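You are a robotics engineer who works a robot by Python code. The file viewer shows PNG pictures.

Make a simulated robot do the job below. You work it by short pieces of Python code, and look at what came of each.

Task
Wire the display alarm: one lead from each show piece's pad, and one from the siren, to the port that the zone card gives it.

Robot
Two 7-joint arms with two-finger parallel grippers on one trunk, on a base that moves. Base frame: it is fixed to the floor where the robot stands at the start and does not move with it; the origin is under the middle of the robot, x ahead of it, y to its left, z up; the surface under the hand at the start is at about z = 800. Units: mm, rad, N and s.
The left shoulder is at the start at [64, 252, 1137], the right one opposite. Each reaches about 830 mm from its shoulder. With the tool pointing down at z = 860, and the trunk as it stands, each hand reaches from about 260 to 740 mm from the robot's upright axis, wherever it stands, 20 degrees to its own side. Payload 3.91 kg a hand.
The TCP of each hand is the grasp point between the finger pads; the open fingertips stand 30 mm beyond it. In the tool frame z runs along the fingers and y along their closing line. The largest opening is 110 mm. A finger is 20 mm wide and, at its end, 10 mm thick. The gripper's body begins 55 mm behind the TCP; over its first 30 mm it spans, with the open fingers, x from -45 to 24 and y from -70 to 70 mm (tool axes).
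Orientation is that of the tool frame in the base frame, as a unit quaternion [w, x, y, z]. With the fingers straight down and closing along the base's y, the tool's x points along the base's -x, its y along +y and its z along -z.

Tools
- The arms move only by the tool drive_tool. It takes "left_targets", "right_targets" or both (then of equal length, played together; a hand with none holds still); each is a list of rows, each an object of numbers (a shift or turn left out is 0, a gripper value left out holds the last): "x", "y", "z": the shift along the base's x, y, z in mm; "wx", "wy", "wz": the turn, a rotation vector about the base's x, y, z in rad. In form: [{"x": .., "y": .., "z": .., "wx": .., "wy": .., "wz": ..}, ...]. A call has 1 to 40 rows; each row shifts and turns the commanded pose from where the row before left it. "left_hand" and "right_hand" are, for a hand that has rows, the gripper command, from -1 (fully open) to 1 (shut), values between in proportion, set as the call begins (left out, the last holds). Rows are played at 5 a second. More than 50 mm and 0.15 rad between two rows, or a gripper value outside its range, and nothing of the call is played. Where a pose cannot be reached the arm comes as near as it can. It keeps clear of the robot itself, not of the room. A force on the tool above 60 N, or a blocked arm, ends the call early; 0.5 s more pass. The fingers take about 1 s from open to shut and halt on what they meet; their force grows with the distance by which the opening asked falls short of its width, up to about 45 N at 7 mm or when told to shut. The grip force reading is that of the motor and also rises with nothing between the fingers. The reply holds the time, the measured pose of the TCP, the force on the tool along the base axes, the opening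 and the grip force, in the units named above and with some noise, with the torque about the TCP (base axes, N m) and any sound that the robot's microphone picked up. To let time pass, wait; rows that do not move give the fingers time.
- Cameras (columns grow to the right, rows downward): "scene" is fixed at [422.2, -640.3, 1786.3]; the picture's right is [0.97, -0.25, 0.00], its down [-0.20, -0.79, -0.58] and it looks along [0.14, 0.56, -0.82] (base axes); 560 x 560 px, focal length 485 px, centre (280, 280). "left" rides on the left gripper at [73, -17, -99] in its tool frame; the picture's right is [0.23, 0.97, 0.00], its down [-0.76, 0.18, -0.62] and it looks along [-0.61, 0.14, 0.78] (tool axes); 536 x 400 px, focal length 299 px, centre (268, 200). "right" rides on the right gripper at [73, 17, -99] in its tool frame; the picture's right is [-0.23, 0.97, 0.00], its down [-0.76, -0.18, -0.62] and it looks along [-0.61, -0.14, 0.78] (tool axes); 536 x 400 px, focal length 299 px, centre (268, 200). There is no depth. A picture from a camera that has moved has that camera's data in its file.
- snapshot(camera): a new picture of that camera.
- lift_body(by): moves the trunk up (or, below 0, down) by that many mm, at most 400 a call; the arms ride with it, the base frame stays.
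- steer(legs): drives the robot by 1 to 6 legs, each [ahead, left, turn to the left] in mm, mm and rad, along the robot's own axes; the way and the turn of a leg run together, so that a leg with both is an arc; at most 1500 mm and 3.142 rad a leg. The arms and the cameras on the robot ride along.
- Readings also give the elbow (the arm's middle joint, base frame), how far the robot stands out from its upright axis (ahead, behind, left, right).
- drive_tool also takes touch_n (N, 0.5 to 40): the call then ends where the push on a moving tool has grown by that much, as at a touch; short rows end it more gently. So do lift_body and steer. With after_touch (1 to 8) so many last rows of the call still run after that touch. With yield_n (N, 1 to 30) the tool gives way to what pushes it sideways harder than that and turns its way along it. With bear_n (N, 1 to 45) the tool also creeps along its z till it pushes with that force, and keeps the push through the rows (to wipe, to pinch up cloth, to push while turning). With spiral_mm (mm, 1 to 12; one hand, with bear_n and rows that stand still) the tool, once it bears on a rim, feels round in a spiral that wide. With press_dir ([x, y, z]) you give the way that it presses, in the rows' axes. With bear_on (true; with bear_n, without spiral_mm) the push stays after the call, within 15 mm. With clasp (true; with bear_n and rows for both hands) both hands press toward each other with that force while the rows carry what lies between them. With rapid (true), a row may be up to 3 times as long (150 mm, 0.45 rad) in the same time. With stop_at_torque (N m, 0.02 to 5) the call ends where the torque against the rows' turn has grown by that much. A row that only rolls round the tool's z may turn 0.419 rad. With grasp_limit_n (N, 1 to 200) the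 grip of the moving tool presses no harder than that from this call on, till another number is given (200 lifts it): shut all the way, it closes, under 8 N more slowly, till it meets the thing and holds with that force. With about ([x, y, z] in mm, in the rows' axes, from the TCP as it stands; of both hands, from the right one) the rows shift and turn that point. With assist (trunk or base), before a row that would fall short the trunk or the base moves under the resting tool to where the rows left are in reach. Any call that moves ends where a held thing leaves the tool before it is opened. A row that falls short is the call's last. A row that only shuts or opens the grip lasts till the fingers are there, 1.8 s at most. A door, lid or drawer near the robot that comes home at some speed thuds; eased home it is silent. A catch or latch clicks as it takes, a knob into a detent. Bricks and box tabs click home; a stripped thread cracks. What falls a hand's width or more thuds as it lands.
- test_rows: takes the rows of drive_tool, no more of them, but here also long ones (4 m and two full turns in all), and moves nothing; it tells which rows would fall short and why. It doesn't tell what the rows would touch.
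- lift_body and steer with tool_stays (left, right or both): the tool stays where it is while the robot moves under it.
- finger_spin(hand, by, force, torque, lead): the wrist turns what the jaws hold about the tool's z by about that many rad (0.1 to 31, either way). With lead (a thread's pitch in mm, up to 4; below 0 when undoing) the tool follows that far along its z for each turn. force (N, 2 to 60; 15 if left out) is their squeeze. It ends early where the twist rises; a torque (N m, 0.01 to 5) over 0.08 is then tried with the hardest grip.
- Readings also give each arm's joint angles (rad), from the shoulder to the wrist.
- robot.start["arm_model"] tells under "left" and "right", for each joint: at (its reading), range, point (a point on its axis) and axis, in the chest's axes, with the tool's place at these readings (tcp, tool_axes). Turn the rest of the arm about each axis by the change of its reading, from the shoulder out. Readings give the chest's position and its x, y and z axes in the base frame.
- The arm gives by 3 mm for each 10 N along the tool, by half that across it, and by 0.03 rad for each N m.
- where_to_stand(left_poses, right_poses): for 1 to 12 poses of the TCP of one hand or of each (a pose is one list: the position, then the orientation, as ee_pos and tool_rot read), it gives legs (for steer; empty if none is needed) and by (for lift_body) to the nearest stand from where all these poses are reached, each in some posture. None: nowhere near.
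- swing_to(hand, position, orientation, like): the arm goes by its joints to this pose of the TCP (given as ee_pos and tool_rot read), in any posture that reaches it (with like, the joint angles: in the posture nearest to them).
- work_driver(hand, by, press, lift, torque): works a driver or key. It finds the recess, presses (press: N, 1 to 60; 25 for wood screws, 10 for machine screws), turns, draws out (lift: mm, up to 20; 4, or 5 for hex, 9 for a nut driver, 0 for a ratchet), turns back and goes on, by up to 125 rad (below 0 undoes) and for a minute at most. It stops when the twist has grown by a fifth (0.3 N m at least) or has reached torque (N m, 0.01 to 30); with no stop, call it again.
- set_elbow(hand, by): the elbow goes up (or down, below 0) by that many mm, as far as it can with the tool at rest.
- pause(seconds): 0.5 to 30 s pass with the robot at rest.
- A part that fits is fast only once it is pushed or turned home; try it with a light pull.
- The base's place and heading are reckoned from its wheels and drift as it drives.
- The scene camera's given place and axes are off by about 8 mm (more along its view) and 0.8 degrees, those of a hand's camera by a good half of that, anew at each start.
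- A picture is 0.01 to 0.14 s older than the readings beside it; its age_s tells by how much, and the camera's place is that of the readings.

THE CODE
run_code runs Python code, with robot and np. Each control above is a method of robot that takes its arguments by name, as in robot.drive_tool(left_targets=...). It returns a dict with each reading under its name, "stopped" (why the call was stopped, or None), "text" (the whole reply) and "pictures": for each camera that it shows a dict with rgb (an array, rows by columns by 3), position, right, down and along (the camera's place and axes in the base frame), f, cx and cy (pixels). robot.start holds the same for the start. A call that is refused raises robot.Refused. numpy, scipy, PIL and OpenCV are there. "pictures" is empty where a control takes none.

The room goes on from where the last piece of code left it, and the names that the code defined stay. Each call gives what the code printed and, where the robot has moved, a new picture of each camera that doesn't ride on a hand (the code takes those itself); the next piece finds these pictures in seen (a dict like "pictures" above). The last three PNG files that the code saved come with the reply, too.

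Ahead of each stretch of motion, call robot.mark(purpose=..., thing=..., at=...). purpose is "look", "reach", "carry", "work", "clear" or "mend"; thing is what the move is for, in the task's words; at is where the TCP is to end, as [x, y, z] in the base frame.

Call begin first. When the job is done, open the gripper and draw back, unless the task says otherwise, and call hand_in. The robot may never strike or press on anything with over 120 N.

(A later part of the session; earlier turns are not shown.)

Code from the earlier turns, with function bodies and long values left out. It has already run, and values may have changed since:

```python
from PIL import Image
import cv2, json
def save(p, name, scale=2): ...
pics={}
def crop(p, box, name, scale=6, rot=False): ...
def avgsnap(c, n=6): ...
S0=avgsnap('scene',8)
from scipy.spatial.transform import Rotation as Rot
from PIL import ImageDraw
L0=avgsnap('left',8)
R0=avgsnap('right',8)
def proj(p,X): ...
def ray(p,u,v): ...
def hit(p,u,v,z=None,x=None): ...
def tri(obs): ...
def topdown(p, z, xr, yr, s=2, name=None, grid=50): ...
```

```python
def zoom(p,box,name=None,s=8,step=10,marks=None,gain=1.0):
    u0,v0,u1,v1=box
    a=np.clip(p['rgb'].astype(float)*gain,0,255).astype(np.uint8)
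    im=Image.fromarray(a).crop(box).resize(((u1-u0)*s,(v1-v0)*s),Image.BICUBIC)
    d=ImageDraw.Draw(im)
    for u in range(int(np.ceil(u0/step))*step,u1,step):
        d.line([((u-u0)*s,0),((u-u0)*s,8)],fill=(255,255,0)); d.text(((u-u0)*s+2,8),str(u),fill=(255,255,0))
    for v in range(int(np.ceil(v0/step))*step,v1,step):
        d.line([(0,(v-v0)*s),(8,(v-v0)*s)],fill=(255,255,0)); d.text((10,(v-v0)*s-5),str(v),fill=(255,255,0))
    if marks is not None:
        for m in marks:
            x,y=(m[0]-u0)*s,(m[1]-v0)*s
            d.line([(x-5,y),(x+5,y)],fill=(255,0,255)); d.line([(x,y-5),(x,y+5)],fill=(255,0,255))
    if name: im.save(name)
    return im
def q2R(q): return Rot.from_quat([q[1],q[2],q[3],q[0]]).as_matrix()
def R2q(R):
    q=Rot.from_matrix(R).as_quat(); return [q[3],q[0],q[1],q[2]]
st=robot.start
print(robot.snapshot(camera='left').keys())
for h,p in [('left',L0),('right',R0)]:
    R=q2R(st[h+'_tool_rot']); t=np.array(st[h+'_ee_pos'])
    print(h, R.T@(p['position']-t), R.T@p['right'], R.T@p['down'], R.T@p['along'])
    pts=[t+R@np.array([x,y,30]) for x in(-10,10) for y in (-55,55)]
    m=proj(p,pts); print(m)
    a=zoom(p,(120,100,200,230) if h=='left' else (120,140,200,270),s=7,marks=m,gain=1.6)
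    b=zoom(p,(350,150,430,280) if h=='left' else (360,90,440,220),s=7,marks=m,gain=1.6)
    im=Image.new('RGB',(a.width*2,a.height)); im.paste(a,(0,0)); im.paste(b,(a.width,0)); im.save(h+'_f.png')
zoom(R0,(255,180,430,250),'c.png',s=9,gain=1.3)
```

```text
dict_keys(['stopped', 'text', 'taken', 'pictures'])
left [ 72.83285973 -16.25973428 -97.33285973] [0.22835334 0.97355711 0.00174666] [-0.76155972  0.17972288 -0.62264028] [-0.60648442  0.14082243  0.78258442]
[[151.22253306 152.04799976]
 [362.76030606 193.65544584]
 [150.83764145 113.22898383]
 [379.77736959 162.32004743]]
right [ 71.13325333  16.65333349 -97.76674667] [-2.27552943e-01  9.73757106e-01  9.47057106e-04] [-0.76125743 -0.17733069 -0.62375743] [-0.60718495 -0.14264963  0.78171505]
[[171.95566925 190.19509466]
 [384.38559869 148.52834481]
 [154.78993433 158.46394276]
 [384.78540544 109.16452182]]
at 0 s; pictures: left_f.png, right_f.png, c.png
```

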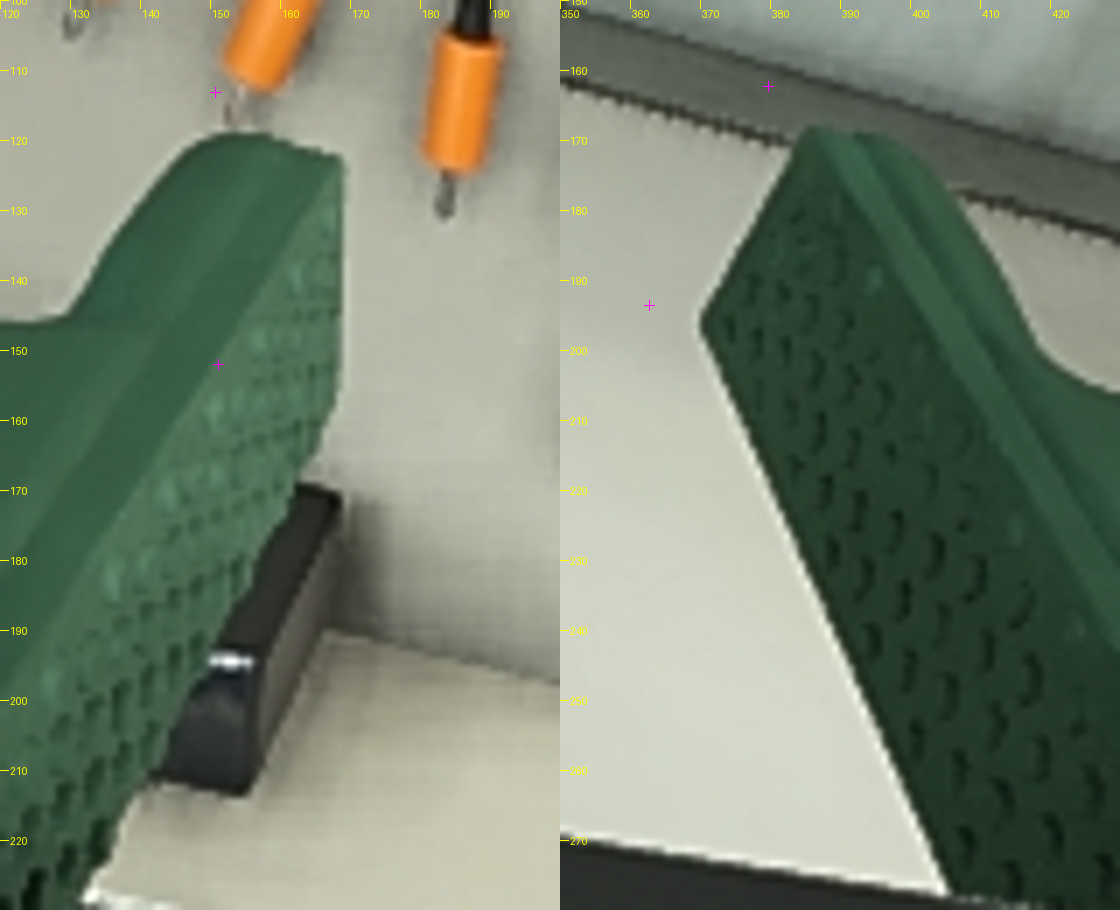

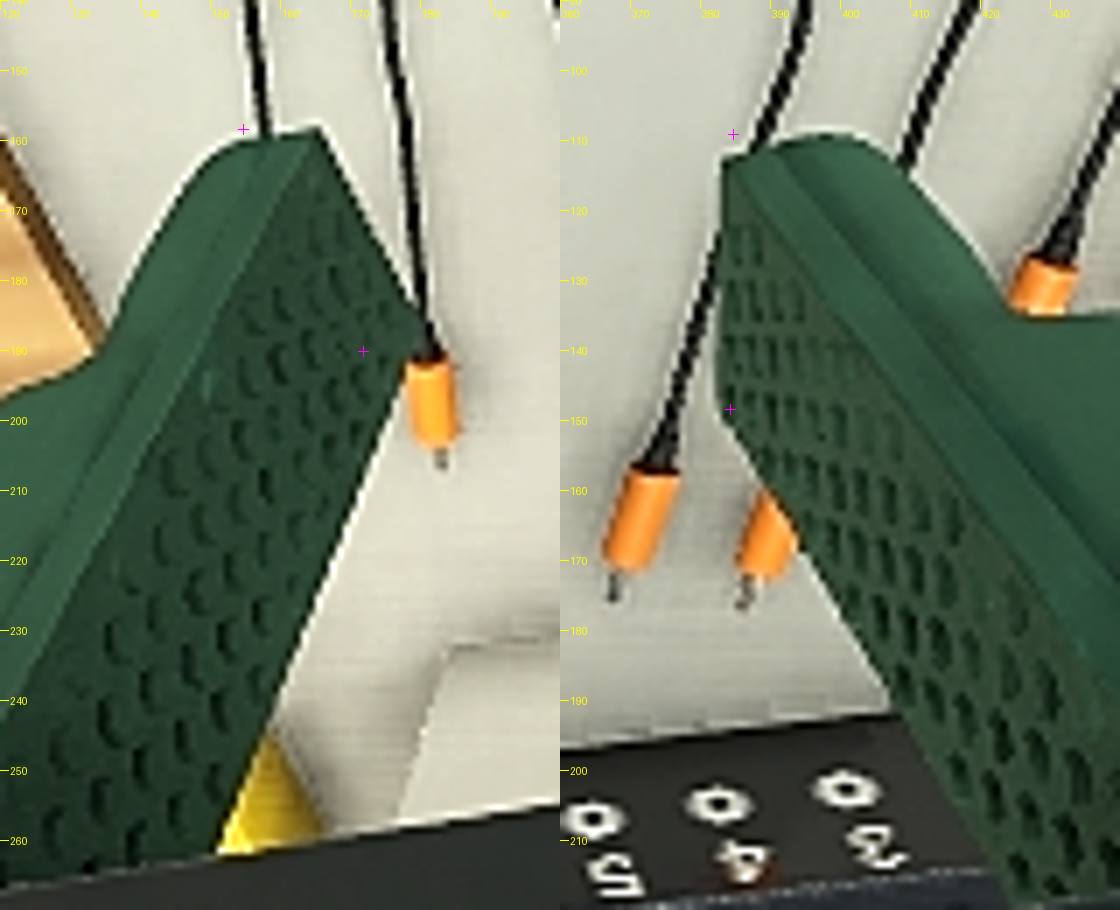

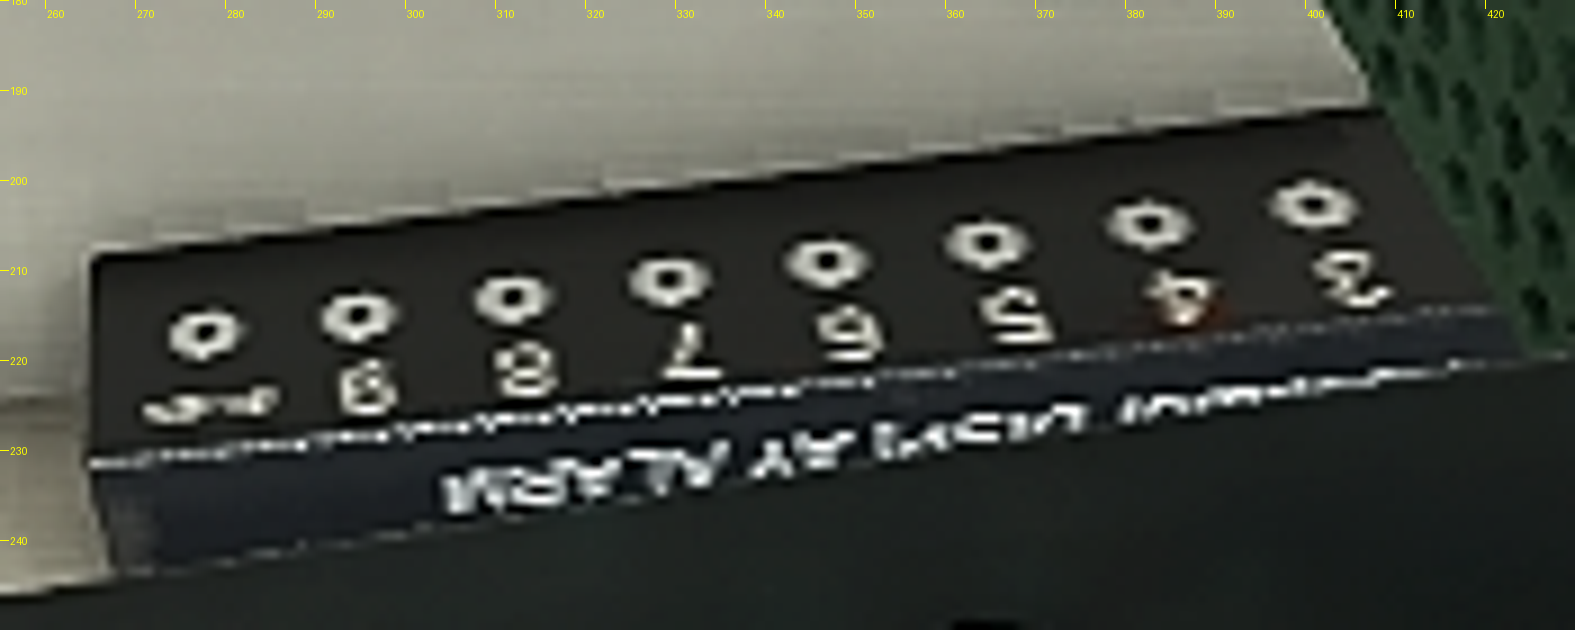

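```python
from scipy import ndimage as ndi
from scipy.optimize import least_squares
def orange(p):
    a=p['rgb'].astype(float); r,g,b=a[...,0],a[...,1],a[...,2]
    return np.clip((r-b)/(r+g+b+20),0,1)*((r-g)/(r+20)>0.18)*(g/(r+1)>0.33)
def blobs(p,th=0.22,amin=15):
    o=orange(p); lab,n=ndi.label(o>th); out=[]
    for i in range(1,n+1):
        m=lab==i
        if m.sum()<amin: continue
        vs,us=np.nonzero(m); out.append((us.mean()+.5,vs.mean()+.5,int(m.sum())))
    return out
for n,p in [('S',S0),('L',L0),('R',R0)]:
    bs=[(b,hit(p,b[0],b[1],z=806.5)) for b in blobs(p)]
    bs.sort(key=lambda b:-b[1][1])
    print(n)
    for b,X in bs:
        if 480<X[0]<650: print(np.round(b,1),np.round(X,0))
for i in range(4):
    p=robot.snapshot(camera='left'); print(p['taken'],p['pictures']['left']['position'],p['pictures']['left']['along'])
zoom(S0,(290,165,400,300),'a.png',s=9,gain=1.5)
zoom(S0,(310,330,480,480),'b.png',s=8,gain=1.5)
zoom(L0,(0,120,290,260),'c.png',s=6,gain=1.5)
```

```text
S
[271. 221.  42.] [619. 229. 806.]
[271.8 229.1  48. ] [614. 201. 806.]
[277.3 240.8  43. ] [618. 158. 806.]
[274.9 250.3  45. ] [604. 128. 806.]
[253.9 256.6  46. ] [547. 121. 807.]
[255.4 266.7  47. ] [544.  89. 806.]
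[255.  278.2  55. ] [535.  54. 806.]
[253.  288.6  52. ] [523.  25. 806.]
[276.6 303.5  51. ] [569. -31. 806.]
[275.8 315.5  53. ] [559. -63. 806.]
[268.8 333.9  58. ] [ 532. -107.  806.]
[270.7 351.  137. ] [ 525. -151.  806.]
[269.2 371.9  65. ] [ 510. -199.  806.]
[276.2 386.2  66. ] [ 517. -235.  806.]
[278.4 400.6  73. ] [ 514. -267.  806.]
[315.3 418.3  73. ] [ 578. -323.  806.]
[317.9 434.7  80. ] [ 574. -357.  806.]
[317.5 465.1  83. ] [ 556. -413.  806.]
[317.4 483.5  96. ] [ 545. -446.  806.]
[375.6 510.2  26. ] [ 636. -517.  806.]
[333.7 534.3  18. ] [ 549. -536.  806.]
L
[273.7 178.7 116. ] [614. 250. 806.]
[256.  171.8 124. ] [608. 220. 806.]
[227.2 169.8 127. ] [615. 177. 806.]
[209.4 157.8 132. ] [600. 148. 806.]
[209.5 122.2 165. ] [543. 142. 806.]
[186.  114.3 178. ] [539. 109. 806.]
[159.3 102.7 193. ] [531.  74. 806.]
[135.4  88.6 209. ] [520.  44. 806.]
[ 94.2 112.5 185. ] [565. -11. 806.]
[ 67.5  99.8 210. ] [555. -43. 806.]
[ 26.5  68.9 275. ] [526. -85. 806.]
[  3.1  71.5 101. ] [ 536. -114.  806.]
R
[531.  161.2 117. ] [604. 210. 806.]
[502.1 168.6 120. ] [609. 166. 806.]
[486.  164.3 122. ] [593. 137. 806.]
[489.7 136.1 139. ] [538. 132. 806.]
[468.3 138.  135. ] [534.  99. 806.]
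[448.  133.9  69. ] [519.  67. 806.]
[428.8 130.8  56. ] [506.  36. 806.]
[389.5 167.2  73. ] [561. -23. 806.]
[371.2 164.2 100. ] [548. -53. 806.]
[345.3 154.9 101. ] [520. -94. 806.]
[325.8 161.1 101. ] [ 524. -127.  806.]
[312.5 152.5 105. ] [ 503. -147.  806.]
[289.3 155.9  96. ] [ 500. -185.  806.]
[269.4 162.7  93. ] [ 505. -220.  806.]
[250.2 164.4  94. ] [ 501. -253.  806.]
[231.1 198.1  77. ] [ 563. -307.  806.]
[213.5 199.4  77. ] [ 559. -339.  806.]
[181.9 197.2  78. ] [ 540. -395.  806.]
[ 94.9 196.8 194. ] [ 502. -550.  806.]
[ 96.7 215.9 208. ] [ 545. -574.  806.]
[ 84.3 204.8  23. ] [ 515. -581.  806.]
[ 51.3 254.3 120. ] [ 622. -734.  806.]
 [ 357.1  180.  1194.5] [ 0.6062  0.1436 -0.7823]
 [ 357.1  180.  1194.5] [ 0.6062  0.1436 -0.7823]
 [ 357.1  180.  1194.5] [ 0.6062  0.1436 -0.7823]
 [ 357.1  180.  1194.5] [ 0.6062  0.1436 -0.7823]
at 0 s; pictures: a.png, b.png, c.png
```

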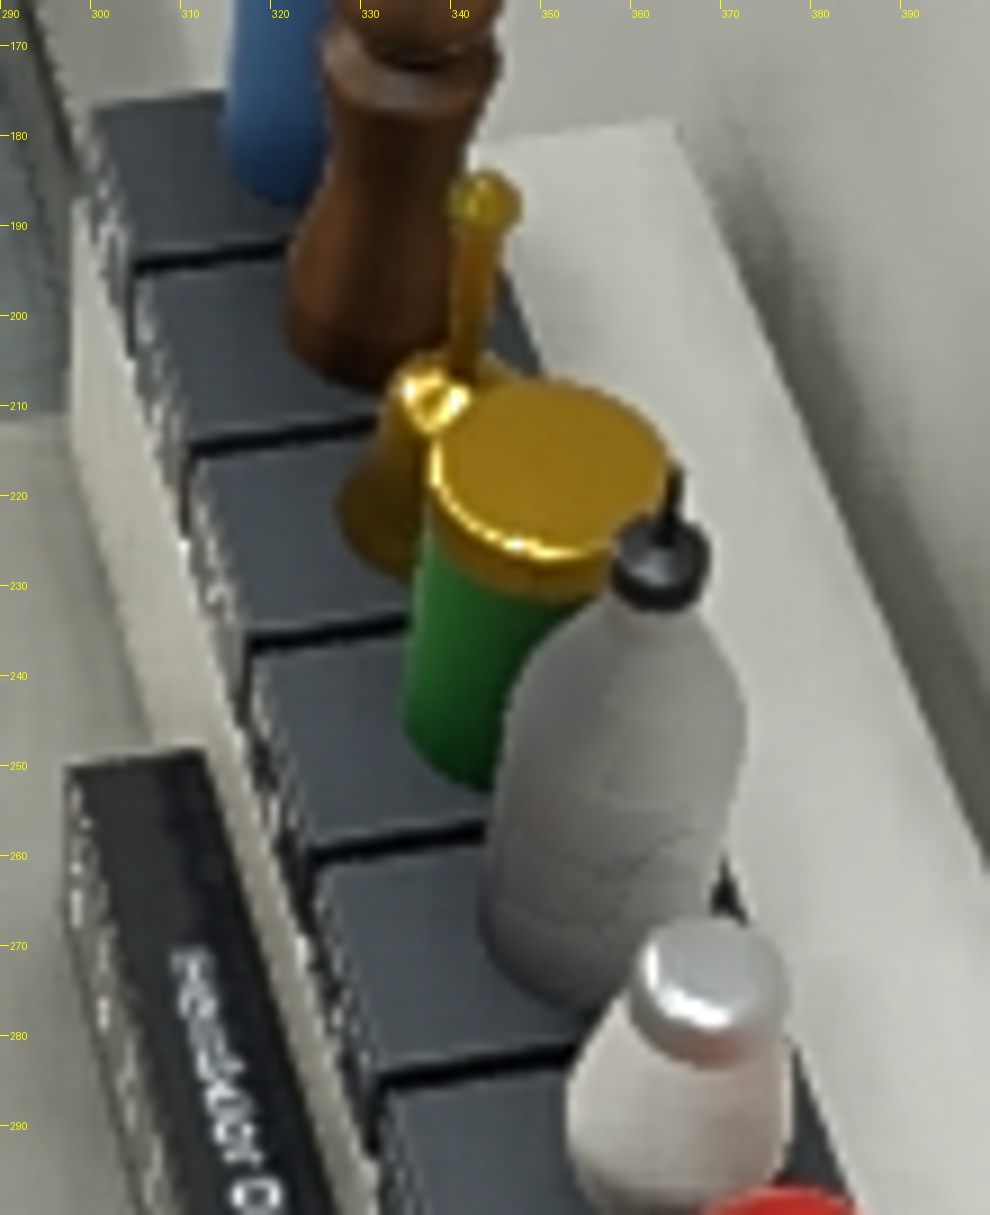

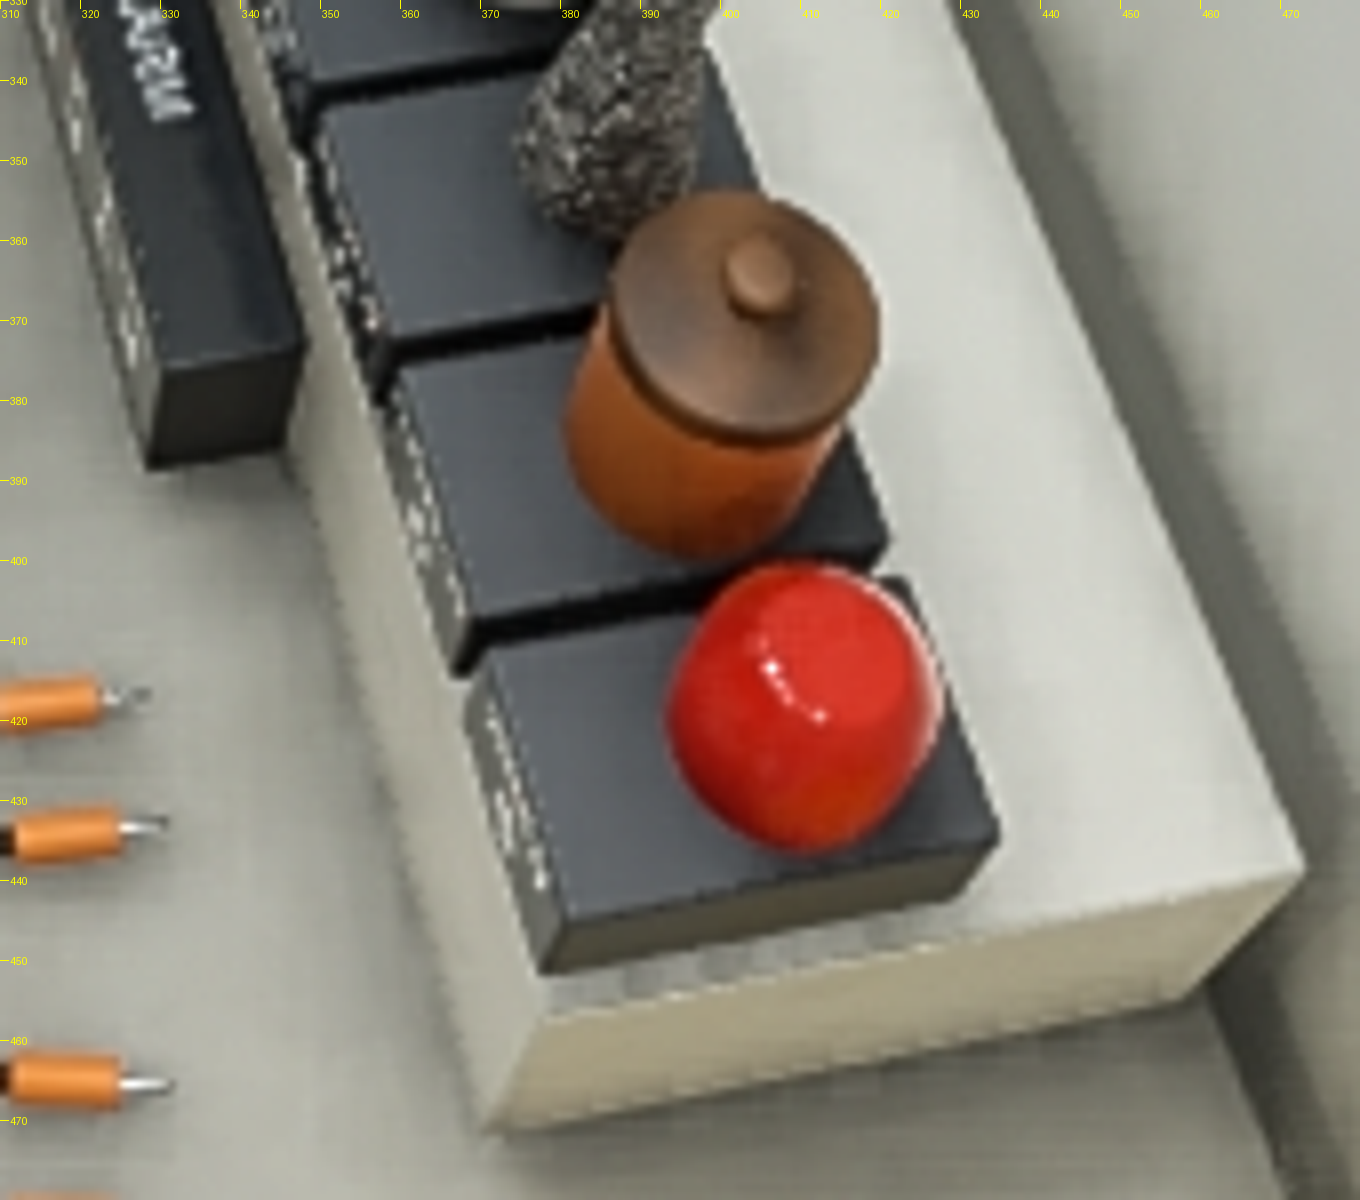

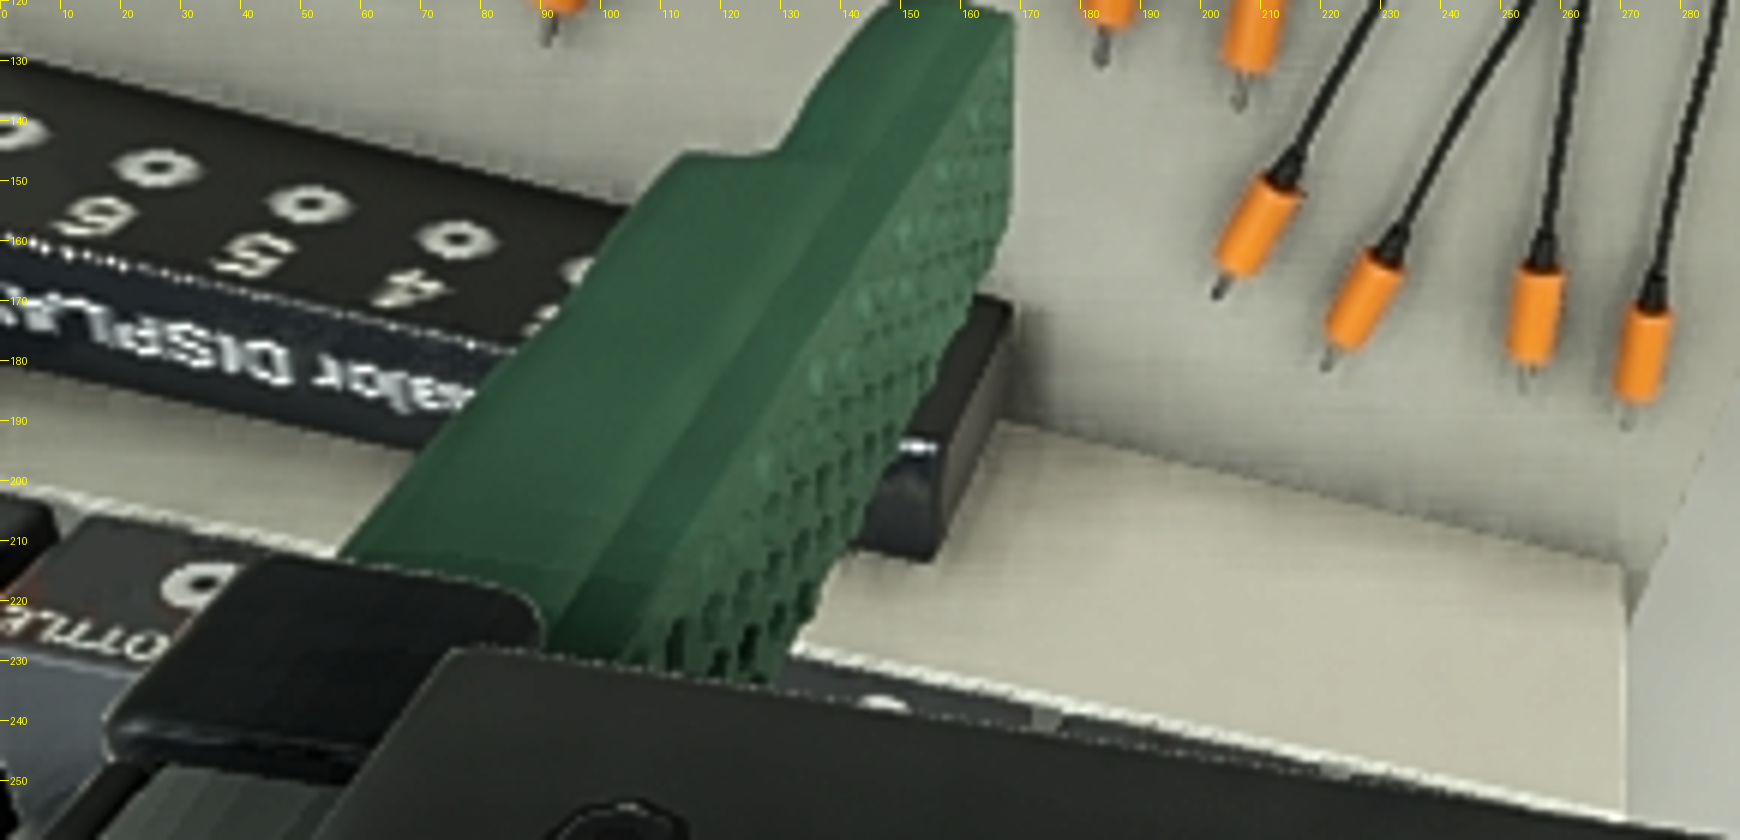

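```python
VIEWS={'S0':('scene',S0),'L0':('left',L0),'R0':('right',R0)}
OBS=[]  # (view, pointname, u, v, sigma)
def add(view,d,s=0.5):
    for k,(u,v) in d.items(): OBS.append((view,k,u,v,s))
add('S0',dict(P1=(271,221),P2=(271.8,229.1),P3=(277.3,240.8),P4=(274.9,250.3),P5=(253.9,256.6),P6=(255.4,266.7),P7=(255,278.2),P8=(253,288.6),P9=(276.6,303.5),P10=(275.8,315.5),P11=(268.8,333.9),P14=(269.2,371.9),P15=(276.2,386.2),P16=(278.4,400.6),P17=(315.3,418.3),P18=(317.9,434.7),P19=(317.5,465.1),P20=(317.4,483.5)))
add('L0',dict(P1=(273.7,178.7),P2=(256,171.8),P3=(227.2,169.8),P4=(209.4,157.8),P5=(209.5,122.2),P6=(186,114.3),P7=(159.3,102.7),P8=(135.4,88.6),P9=(94.2,112.5),P10=(67.5,99.8),P11=(26.5,68.9)))
add('R0',dict(P3=(502.1,168.6),P4=(486,164.3),P5=(489.7,136.1),P6=(468.3,138),P10=(371.2,164.2),P11=(345.3,154.9),P12=(325.8,161.1),P13=(312.5,152.5),P14=(289.3,155.9),P15=(269.4,162.7),P16=(250.2,164.4),P17=(231.1,198.1),P18=(213.5,199.4),P19=(181.9,197.2)))
add('R0',dict(B10=(277.9,216.9),B9=(294.9,214.9),B8=(312,213),B7=(329.4,211),B6=(347,209),B5=(364.8,206.9),B4=(382.8,204.8),B3=(400.9,202.7)),0.3)
add('L0',dict(B6=(26.5,147.9),B5=(51.8,153.9),B4=(76.4,159.8)),0.3)
add('R0',dict(boxRB=(265,208.5),boxRT=(265,231.5),stepRB=(184.3,232.6)),1.0)
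add('S0',dict(boxRB=(328.2,388.6),boxRT=(330.2,376.2),boxLT=(297.5,250.4),stepRB=(370.6,471.5),boxLTb=(312.5,248.5),stepLB=(298.2,215)),1.0)
add('L0',dict(boxLT=(156.5,194.5),boxLTb=(155.5,213.3),stepLB=(270.5,214)),1.0)
CAM={c:np.zeros(6) for c in ['scene','left','right']}
def corr(p,d):
    R=np.stack([p['right'],p['down'],p['along']],1)
    U,_,Vt=np.linalg.svd(R); R=U@Vt
    R2=R@Rot.from_rotvec(d[3:6]).as_matrix()
    q=dict(p); q['position']=p['position']+R@d[:3]; q['right'],q['down'],q['along']=R2.T
    return q
PTS={}
def BA(extra=None,verbose=True):
    names=sorted({o[1] for o in OBS})
    for n in names:
        if n not in PTS:
            o=[o for o in OBS if o[1]==n][0]; PTS[n]=hit(VIEWS[o[0]][1],o[2],o[3],z=810)
    cams=list(CAM)
    x0=np.concatenate([CAM[c] for c in cams]+[PTS[n] for n in names]+[[806.5]])
    def unpack(x):
        C={c:x[6*i:6*i+6] for i,c in enumerate(cams)}
        P={n:x[18+3*i:21+3*i] for i,n in enumerate(names)}
        return C,P,x[-1]
    def f(x):
        C,P,zp=unpack(x); V={k:corr(p,C[c]) for k,(c,p) in VIEWS.items()}
        r=[(proj(V[v],P[n])-[u,w])/s for v,n,u,w,s in OBS]
        r.append(C['scene']/[6,6,10,.008,.008,.008])
        for h in ['left','right']: r.append(C[h]/[3,3,4,.005,.005,.005])
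        r.append([(P[n][2]-zp)/0.3 for n in names if n[0]=='P'])
        r.append([(zp-806.5)/5])
        r.append([(P[n][2]-zp+6.5)/1 for n in names if n in('boxRB','stepRB','stepLB')])
        B=[n for n in names if n[0]=='B']; bi=np.array([int(n[1:]) for n in B]); BP=np.array([P[n] for n in B])
        A=np.stack([np.ones(len(B)),bi],1)
        for k in (0,1): r.append((BP[:,k]-A@np.linalg.lstsq(A,BP[:,k],rcond=None)[0])/0.1)
        r.append((BP[:,2]-BP[:,2].mean())/0.1)
        if extra: r+=extra(C,P,zp)
        return np.concatenate([np.ravel(a) for a in r])
    s=least_squares(f,x0,x_scale='jac')
    C,P,zp=unpack(s.x); CAM.update(C); PTS.update(P)
    if verbose:
        print('cost',s.cost,'n',len(s.fun),'zp',zp)
        for c in C: print(c,np.round(C[c][:3],1),np.round(C[c][3:],4))
    return s
s=BA()
for n in sorted(PTS,key=lambda n:(n[0],-PTS[n][1])): print(n,np.round(PTS[n],1))
print(np.round(s.fun[:2*len(OBS)].reshape(-1,2),1).tolist())
```

```text
cost 10.973984632629294 n 198 zp 800.4865507718165
scene [-2.1  0.3  5.5] [ 0.0071 -0.0032  0.0038]
left [-1.4 -0.3 -0.3] [ 0.002  -0.0023  0.0015]
right [ 1.2  1.8 -3.5] [-0.0062 -0.0001 -0.0052]
B3 [634.8  -4.8 826.3]
B4 [632.6 -36.8 826.3]
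B5 [630.3 -68.9 826.3]
B6 [ 628.  -101.   826.3]
B7 [ 625.7 -133.   826.3]
B8 [ 623.4 -165.1  826.3]
B9 [ 621.1 -197.1  826.3]
B10 [ 618.8 -229.2  826.3]
P1 [617.2 248.3 800.5]
P2 [611.3 218.4 800.5]
P3 [617.3 174.1 800.5]
P4 [602.2 144.8 800.5]
P5 [545.2 138.6 800.5]
P6 [541.2 105.7 800.5]
P7 [532.8  70.1 800.5]
P8 [520.9  39.8 800.5]
P9 [566.9 -16.3 800.5]
P10 [556.8 -49.1 800.5]
P11 [527.6 -92.3 800.4]
P12 [ 533.  -126.   800.5]
P13 [ 511.  -146.1  800.5]
P14 [ 508.  -185.6  800.5]
P15 [ 514.1 -221.8  800.5]
P16 [ 510.3 -254.9  800.5]
P17 [ 574.8 -310.4  800.5]
P18 [ 570.2 -344.2  800.5]
P19 [ 551.9 -401.   800.5]
P20 [ 541.8 -433.8  800.5]
boxLT [643.9  83.3 858.2]
boxLTb [682.   81.4 856.4]
boxRT [ 620.2 -253.7  858.7]
boxRB [ 620.8 -253.9  794. ]
stepLB [696.9 261.2 793.7]
stepRB [ 648.7 -437.6  793.9]
[[-0.0, -0.3], [-0.6, 0.2], [0.8, 0.2], [-0.2, 0.1], [0.2, -0.3], [-0.2, -0.3], [0.2, -0.0], [0.2, 0.4], [0.4, -0.1], [0.5, 0.1], [-1.0, -0.3], [0.8, -0.2], [0.2, -0.1], [-0.0, 0.4], [-0.1, -0.1], [-0.0, -0.2], [-0.1, -0.2], [0.0, 0.0], [-0.1, -0.1], [-0.1, 0.4], [0.3, -0.1], [0.3, -0.1], [0.2, -0.0], [-0.2, 0.1], [0.0, -0.1], [0.2, -0.0], [0.0, -0.3], [-0.4, 0.0], [-0.5, 1.0], [-0.1, -0.4], [-0.2, 0.2], [-0.3, -0.2], [0.1, -0.0], [0.6, -0.3], [-0.0, -0.7], [0.0, -0.0], [-0.0, 0.0], [-0.2, -0.7], [-0.1, -0.2], [0.3, 0.0], [-0.1, 0.1], [-0.2, 0.0], [-0.2, 0.2], [0.0, 0.1], [-0.1, 0.2], [0.2, 0.0], [0.1, 0.0], [-0.0, -0.0], [-0.1, 0.2], [-0.2, 0.3], [0.1, 0.3], [0.1, -0.4], [0.1, -0.2], [0.1, -0.2], [0.6, 0.3], [0.3, 0.2], [0.4, 0.5], [-0.2, 0.7], [-0.2, 0.4], [-0.4, 0.5], [-0.4, 0.4], [-0.3, 0.4], [-0.5, -1.1], [0.1, 0.4], [0.1, 0.3], [-0.6, 0.0]]
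at 0 s; pictures: none, as the robot has not moved
```

```python
def V(name): c,p=VIEWS[name]; return corr(p,CAM[c])
yaw=-0.0713
n_in=np.array([np.cos(yaw),np.sin(yaw),0]); t_l=np.array([-np.sin(yaw),np.cos(yaw),0]); ez=np.array([0,0,1.])
def hitplane(p,u,v,P0,n):
    d=ray(p,u,v); return p['position']+d*((P0-p['position'])@n)/(d@n)
S=V('S0'); 
P0=PTS['stepRB']
print('step top R',hitplane(S,377.3,457.6,P0,t_l),hitplane(S,377.3,457.6,P0,n_in))
print('step back top', hitplane(S,473,438,P0,t_l))
L=V('L0')
print('step top L (left cam)',hitplane(L,271,250,PTS['stepLB'],n_in),hitplane(L,60,211.5,PTS['stepLB'],n_in))
print('oil socket',hitplane(L,34.3,217.2,PTS['stepLB'],n_in),'bell socket',hitplane(L,147,238.5,PTS['stepLB'],n_in))
for uv in [(377.8,451.8),(381,445),(371,411),(369,407.7),(366.8,414.5),(359,376),(357.8,372.5),(349.2,343),(347,340),(332.3,286),(324.5,261.3),(317.6,237),(311,215.3),(305,195),(299.7,177)]:
    print(uv,np.round(hit(S,*uv,z=926),1),np.round(hitplane(S,*uv,P0,n_in),1))
```

```text
step top R [ 646.89359824 -437.49927817  892.15755188] [ 648.78042647 -435.83461892  884.73342771]
step back top [ 824.46387015 -450.18153674  901.26636689]
step top L (left cam) [696.97048725 262.60968301 878.33040206] [675.76628838 -34.28028652 889.45017891]
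oil socket [674.26283275 -55.33087651 907.98071857] bell socket [684.21008954  83.94534814 905.39338025]
(377.8, 451.8) [ 642.7 -436.1  926. ] [ 649.2 -430.2  900.9]
(381, 445) [ 652.3 -426.6  926. ] [ 649.2 -429.3  937.2]
(371, 411) [ 657.1 -364.6  926. ] [ 653.6 -368.6  938.7]
(369, 407.7) [ 655.8 -357.8  926. ] [ 654.2 -359.7  931.6]
(366.8, 414.5) [ 647.4 -368.9  926. ] [ 654.1 -360.9  900.6]
(359, 376) [ 659.3 -294.3  926. ] [ 658.8 -295.   927.7]
(357.8, 372.5) [ 659.6 -286.9  926. ] [ 659.4 -287.2  926.6]
(349.2, 343) [ 664.5 -222.6  926. ] [ 663.9 -223.7  928.2]
(347, 340) [ 662.5 -215.1  926. ] [ 664.8 -211.1  917.8]
(332.3, 286) [674.8 -82.4 926. ] [673.9 -84.5 929.2]
(324.5, 261.3) [678.8 -13.8 926. ] [678.9 -13.4 925.5]
(317.6, 237) [684.8  58.5 926. ] [683.9  56.4 928.7]
(311, 215.3) [689.5 128.3 926. ] [689.  126.9 927.5]
(305, 195) [694.6 198.1 926. ] [693.9 196.  928.1]
(299.7, 177) [699.5 264.1 926. ] [698.6 261.1 928.9]
at 0 s; pictures: none, as the robot has not moved
```

```python
R0m=np.diag([-1.,1,-1])
def Rtool(psi,th,roll=0): return (Rot.from_rotvec([0,0,psi])*Rot.from_rotvec([roll,0,0])*Rot.from_rotvec([0,-th,0])).as_matrix()@R0m
CMD={h:[np.array(st[h+'_ee_pos'],float),q2R(st[h+'_tool_rot'])] for h in ['left','right']}
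def row(dp,dR):
    w=Rot.from_matrix(dR).as_rotvec()
    return dict(x=float(dp[0]),y=float(dp[1]),z=float(dp[2]),wx=float(w[0]),wy=float(w[1]),wz=float(w[2]))
def test(h,poses):
    p,R=CMD[h]; rows=[]
    for p2,R2 in poses:
        rows.append(row(np.array(p2)-p,R2@R.T)); p,R=np.array(p2,float),R2
    return robot.test_rows(**{h+'_targets':rows})['text']
print(test('right',[([317,-179,1144],Rtool(0,-0.3))]))
print(test('right',[([340,-150,1080],Rtool(0,-0.35))]))
print(test('right',[([330,-150,1060],Rtool(0.0,-0.4))]))
TH=np.radians(15)
print(test('right',[([480,-190,900],Rtool(0,TH)),([500,-186,825],Rtool(-.15,TH)),([595,-165,852],Rtool(yaw,TH)),([600,-100,852],Rtool(yaw,TH)),([625,-397,932],Rtool(yaw,TH)),([535,-434,825],Rtool(-.3,TH)),([650,-46,932],Rtool(yaw,TH)),([535,138,825],Rtool(0,TH))]))
print(test('left',[([500,40,900],Rtool(0,TH)),([512,40,825],Rtool(-.3,TH)),([610,27,852],Rtool(yaw,TH)),([604,-69,852],Rtool(yaw,TH)),([672,232,932],Rtool(yaw,TH)),([645,-116,932],Rtool(yaw,TH)),([503,-146,825],Rtool(0,TH))]))
zoom(S0,(165,210,260,265),'a.png',s=14,gain=1.5)
```

```text
every row is in reach
every row is in reach
every row is in reach
every row is in reach
left hand would fall short: row 6, 7 (row 6: the arm would meet the robot's body; short by 31.0 mm and 0.0 rad; another posture of the arm reaches the last pose; with assist the robot looks for a place from which the rows are in reach)
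at 0 s; pictures: scene, a.png
```

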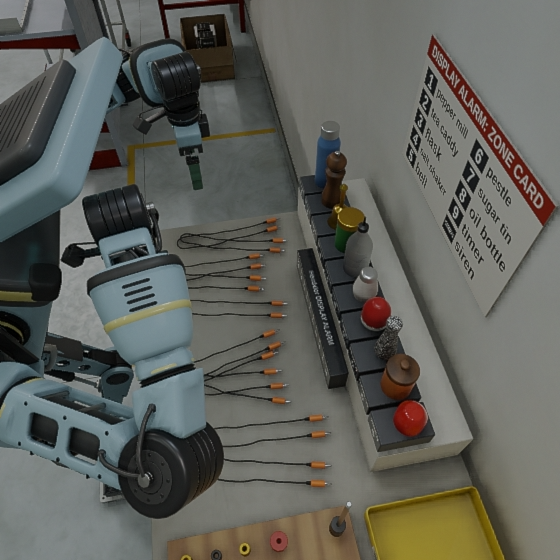

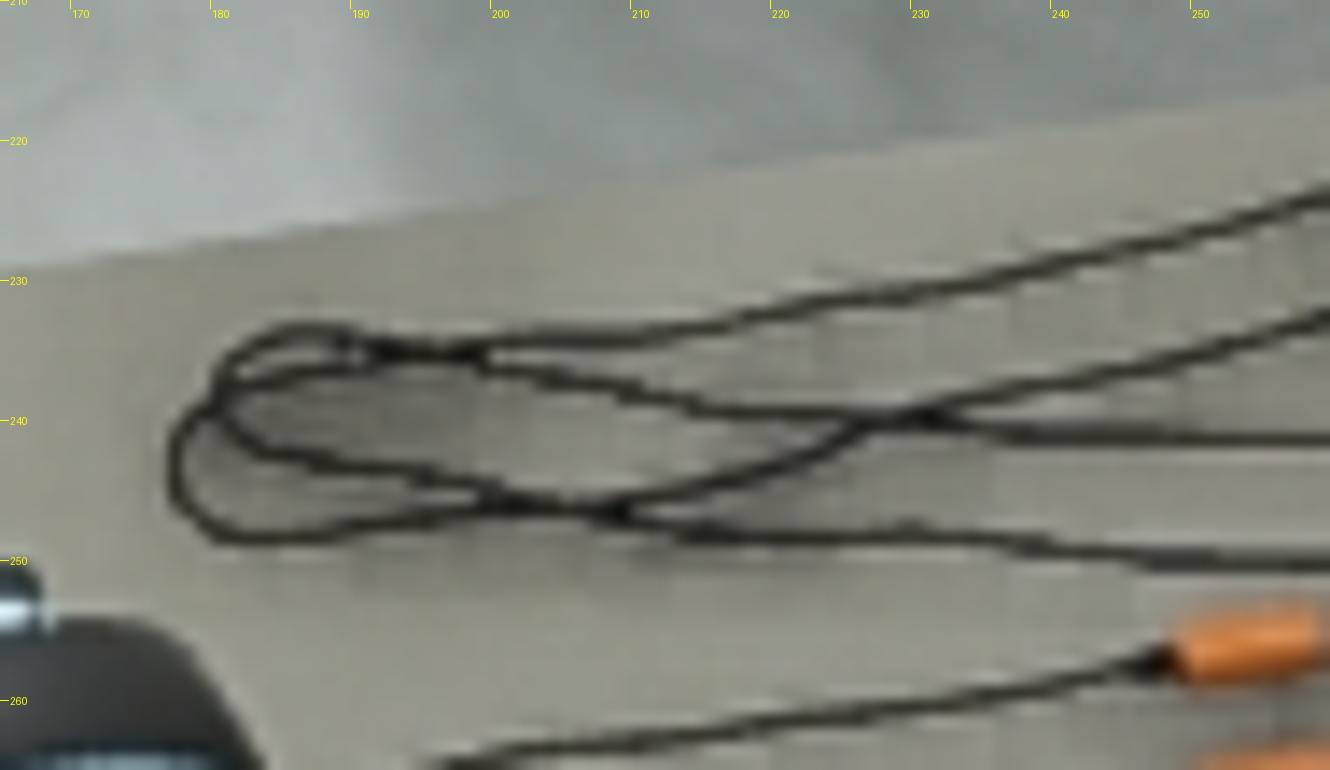

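```python
from scipy.spatial.transform import Slerp
LAST={'r':st}
def g_of(w): return float(np.clip(1-w/55,-1,1))
def meas(h,r=None):
    r=r or LAST['r']; return np.array(r[h+'_ee_pos'],float),q2R(r[h+'_tool_rot'])
def mkrows(h,poses,step=40,astep=0.12,start=None):
    p,R=start or CMD[h]; rows=[]
    for ps in poses:
        p2,R2=np.array(ps[0],float),ps[1]; stp=ps[2] if len(ps)>2 else step
        w=Rot.from_matrix(R2@R.T).as_rotvec()
        n=max(1,int(np.ceil(max(np.linalg.norm(p2-p)/stp,np.linalg.norm(w)/astep)-1e-6)))
        for i in range(n): rows.append(row((p2-p)/n,Rot.from_rotvec(w/n).as_matrix()))
        p,R=p2,R2
    return rows,(p,R)
def report(h,r):
    p,R=meas(h,r); e=Rot.from_matrix(R@CMD[h][1].T).as_rotvec()
    print(f"t={r['t']} {h} pos",np.round(p,1),'err',np.round(p-CMD[h][0],1),np.round(e,3),'F',r[h+'_ft_force'],'M',r[h+'_moment'],'open',r[h+'_opening'],'gf',r[h+'_grip_force'],'stopped:',r['stopped'])
def go(h,poses,opening=None,step=40,astep=0.12,still=0,**kw):
    rows,end=mkrows(h,poses,step,astep)
    rows+= [dict(x=0.0)]*still
    a={h+'_targets':rows}
    if opening is not None: a[h+'_hand']=g_of(opening)
    r=robot.drive_tool(**a,**kw); LAST['r']=r
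    CMD[h]=list(end)
    report(h,r)
    if r['stopped']: CMD[h]=list(meas(h,r))
    return r
TOOL={}
def snap(h,name,n=4):
    p=avgsnap(h,n); VIEWS[name]=(h,p)
    if h!='scene': TOOL[name]=(meas(h),LAST['r'][h+'_opening'])
    return p
robot.mark(purpose='look',thing='leads',at=[340,-150,1080])
r=go('right',[([340,-150,1080],Rtool(0,-0.35))],opening=27,astep=0.08)
print(r['text']); print(r['pictures'].keys())
p=snap('right','R1')
t,R=meas('right'); print(R.T@(p['position']-t), R.T@p['right'], R.T@p['down'], R.T@p['along'])
Image.fromarray(p['rgb']).resize((1608,1200),Image.BICUBIC).rotate(180).save('a.png')
topdown(V('R1'),796,(180,660),(-480,320),s=2,name='b.png')
```

```text
t=1.5 right pos [ 341.6 -150.4 1078.3] err [ 1.6 -0.4 -1.7] [-0.002 -0.004  0.   ] F [0.6, 1.1, 0.2] M [-0.04, -0.02, -0.01] open 27.3 gf 0.0 stopped: None
t: 1.5
left_ee_pos: [429.9, 196.5, 1097.3]
left_tool_rot: [0.0, -0.001, 1.0, 0.001]
left_ft_force: [0.8, 0.0, 0.3]
left_moment: [-0.01, -0.01, -0.01]
left_opening: 110.2
left_grip_force: 0.0
left_joint angles: [2.033, 0.731, -1.086, 1.99, 1.777, -2.011, 1.306]
left_elbow: [327.9, 455.9, 1152.2]
right_ee_pos: [341.6, -150.4, 1078.3]
right_tool_rot: [-0.172, 0.0, 0.985, -0.001]
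right_ft_force: [0.6, 1.1, 0.2]
right_moment: [-0.04, -0.02, -0.01]
right_opening: 27.3
right_grip_force: 0.0
right_joint angles: [2.182, 0.688, -1.342, 2.077, 2.183, -1.827, 1.515]
right_elbow: [335.8, -443.3, 1182.0]
right joints allow a turn about the tool's z of: [1.92, -4.538]
trunk travel left (down, up): [-400.0, 114.0]
robot x, y, heading: [0.5, -0.2, -0.002]
stands out: [476.0, 291.0, 529.0, 510.0]
chest position: [46.0, -0.1, 1145.4]
chest axes: [[0.8927, 0.0, -0.4506], [0.0, 1.0, 0.0001], [0.4506, -0.0001, 0.8927]]
dict_keys([])
[ 72.79749332  17.27966574 -99.12924956] [-2.25850813e-01  9.74179947e-01  1.47391004e-04] [-0.76324252 -0.17676254 -0.62160533] [-0.60546068 -0.14054848  0.78334285]
at 2 s; pictures: scene, a.png, b.png
```

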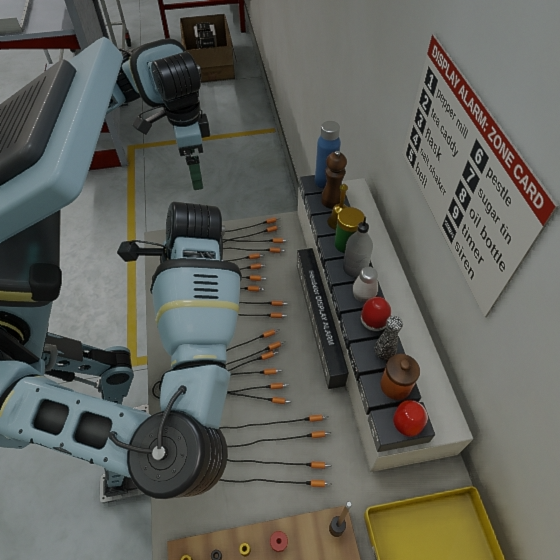

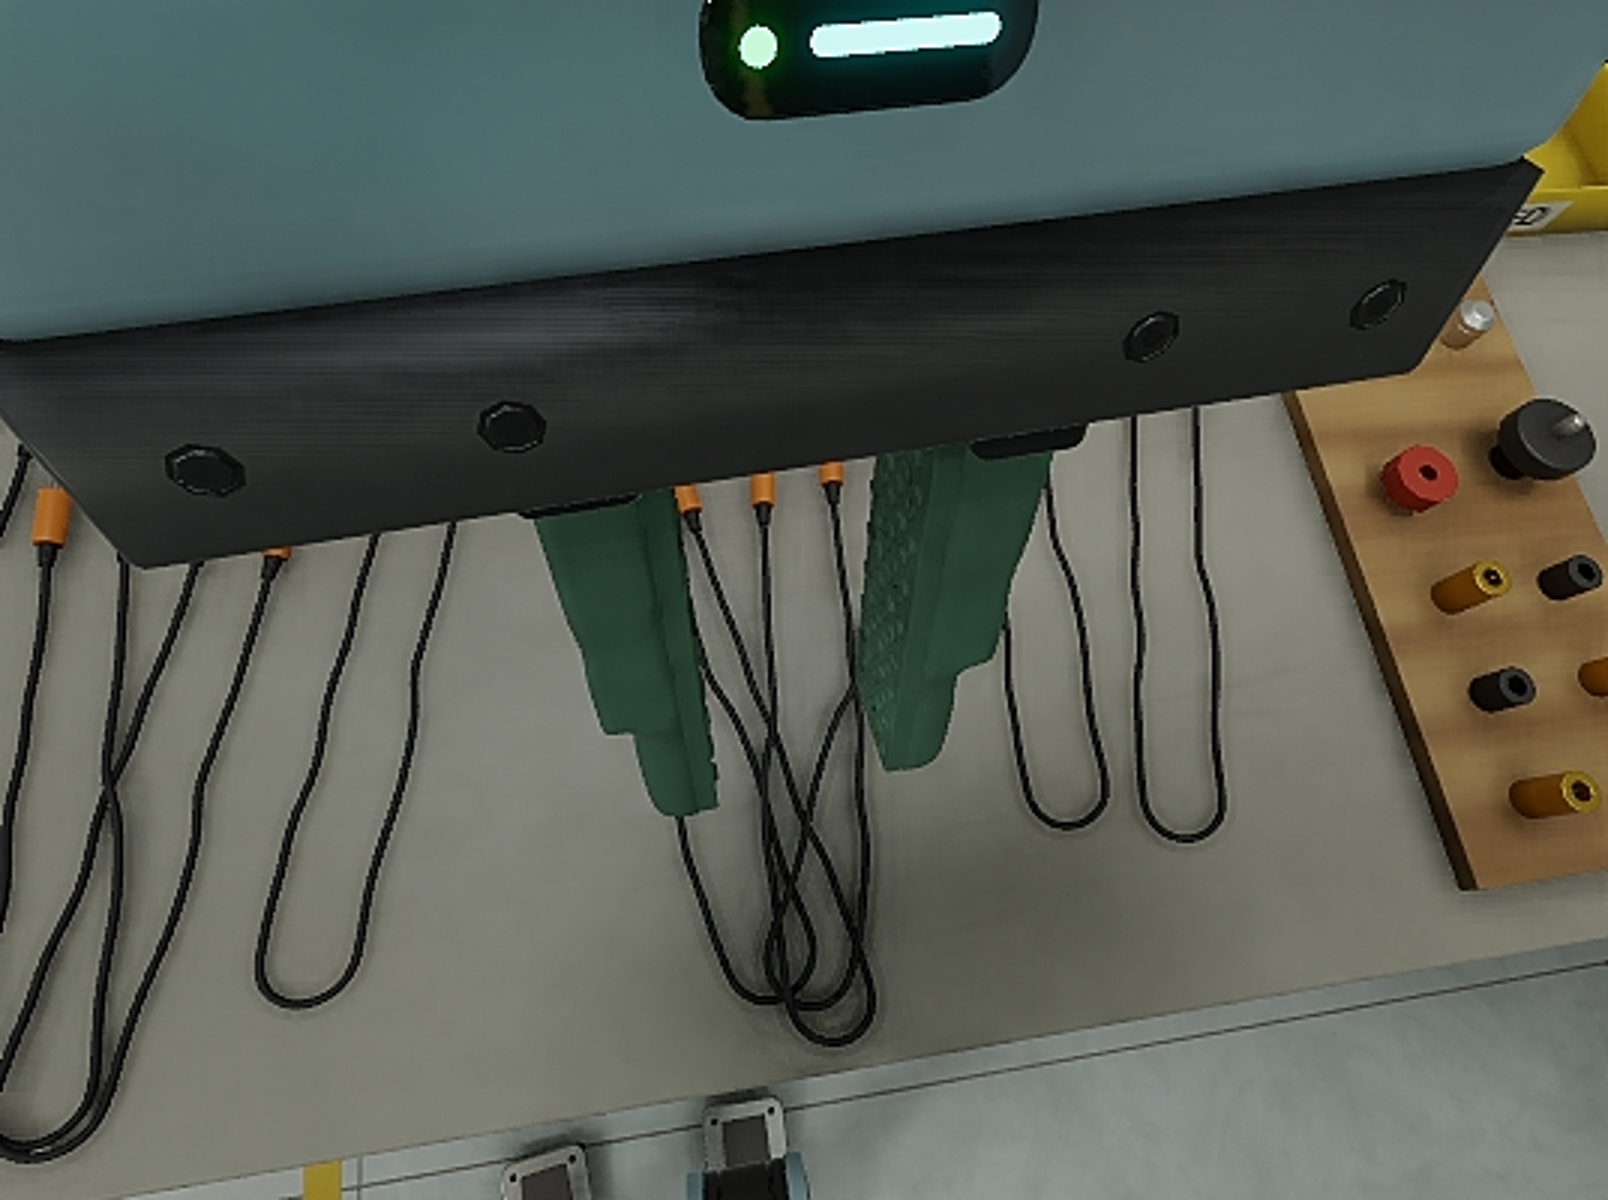

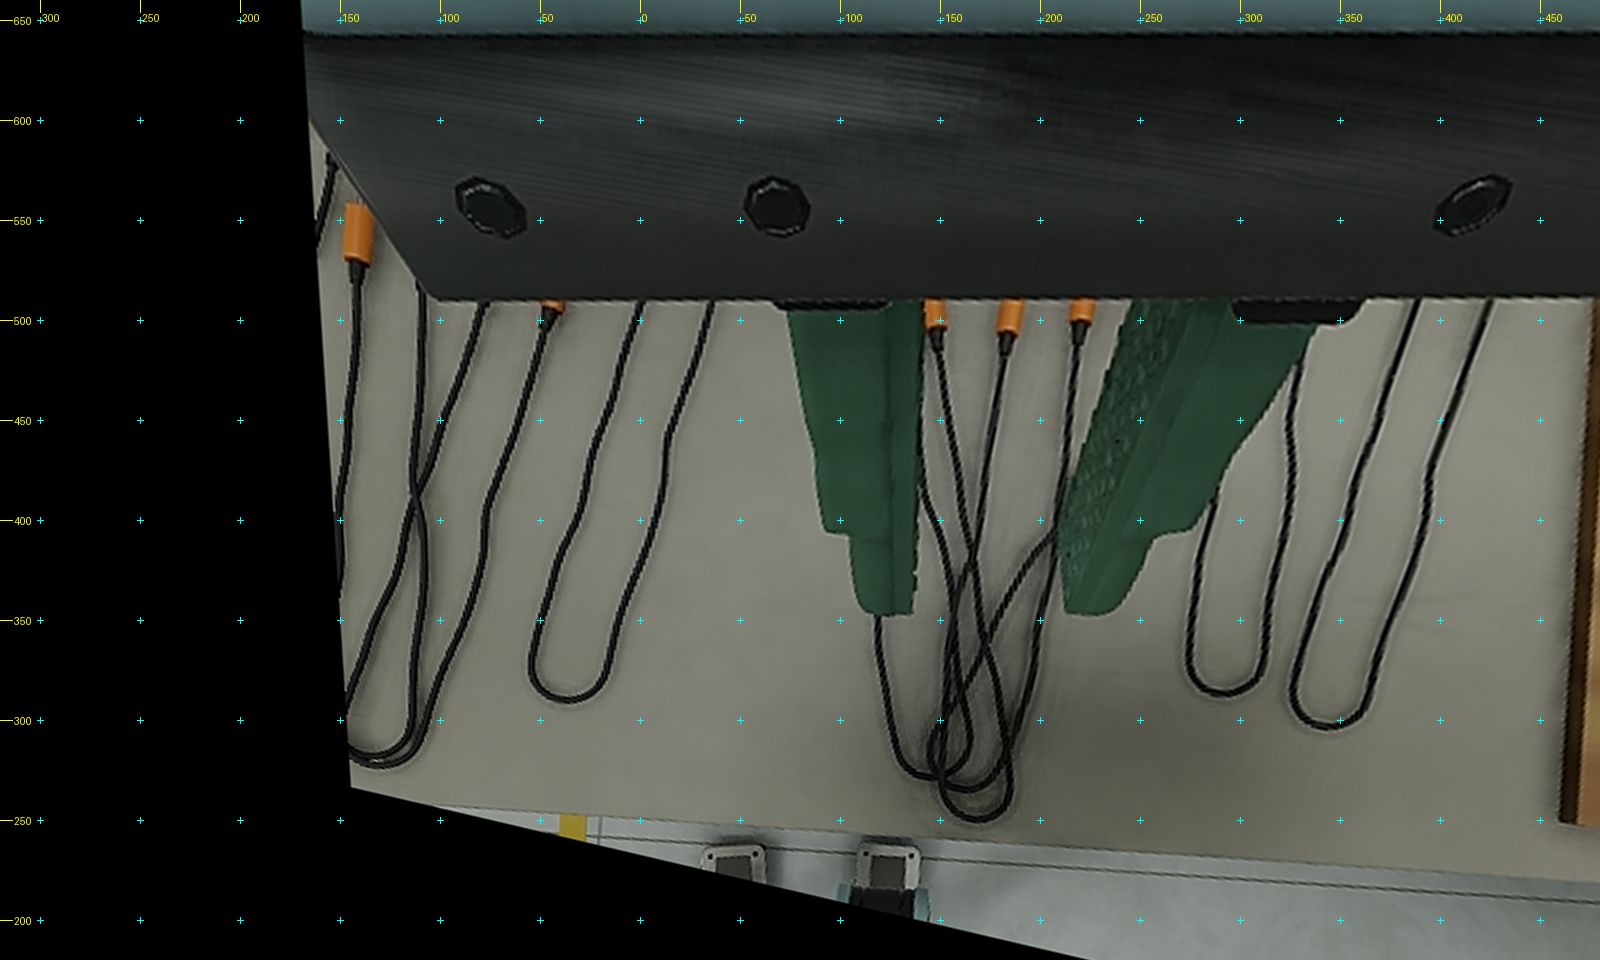

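```python
p=snap('right','R1',12)
S1=snap('scene','S1',8)
topdown(V('R1'),797,(240,430),(-230,-100),s=7,name='a.png',grid=0)
topdown(V('R1'),797,(260,450),(50,180),s=7,name='b.png',grid=0)
zoom(S1,(140,235,200,420),'c.png',s=7,gain=1.4)
```

```text
at 2 s; pictures: a.png, b.png, c.png
```

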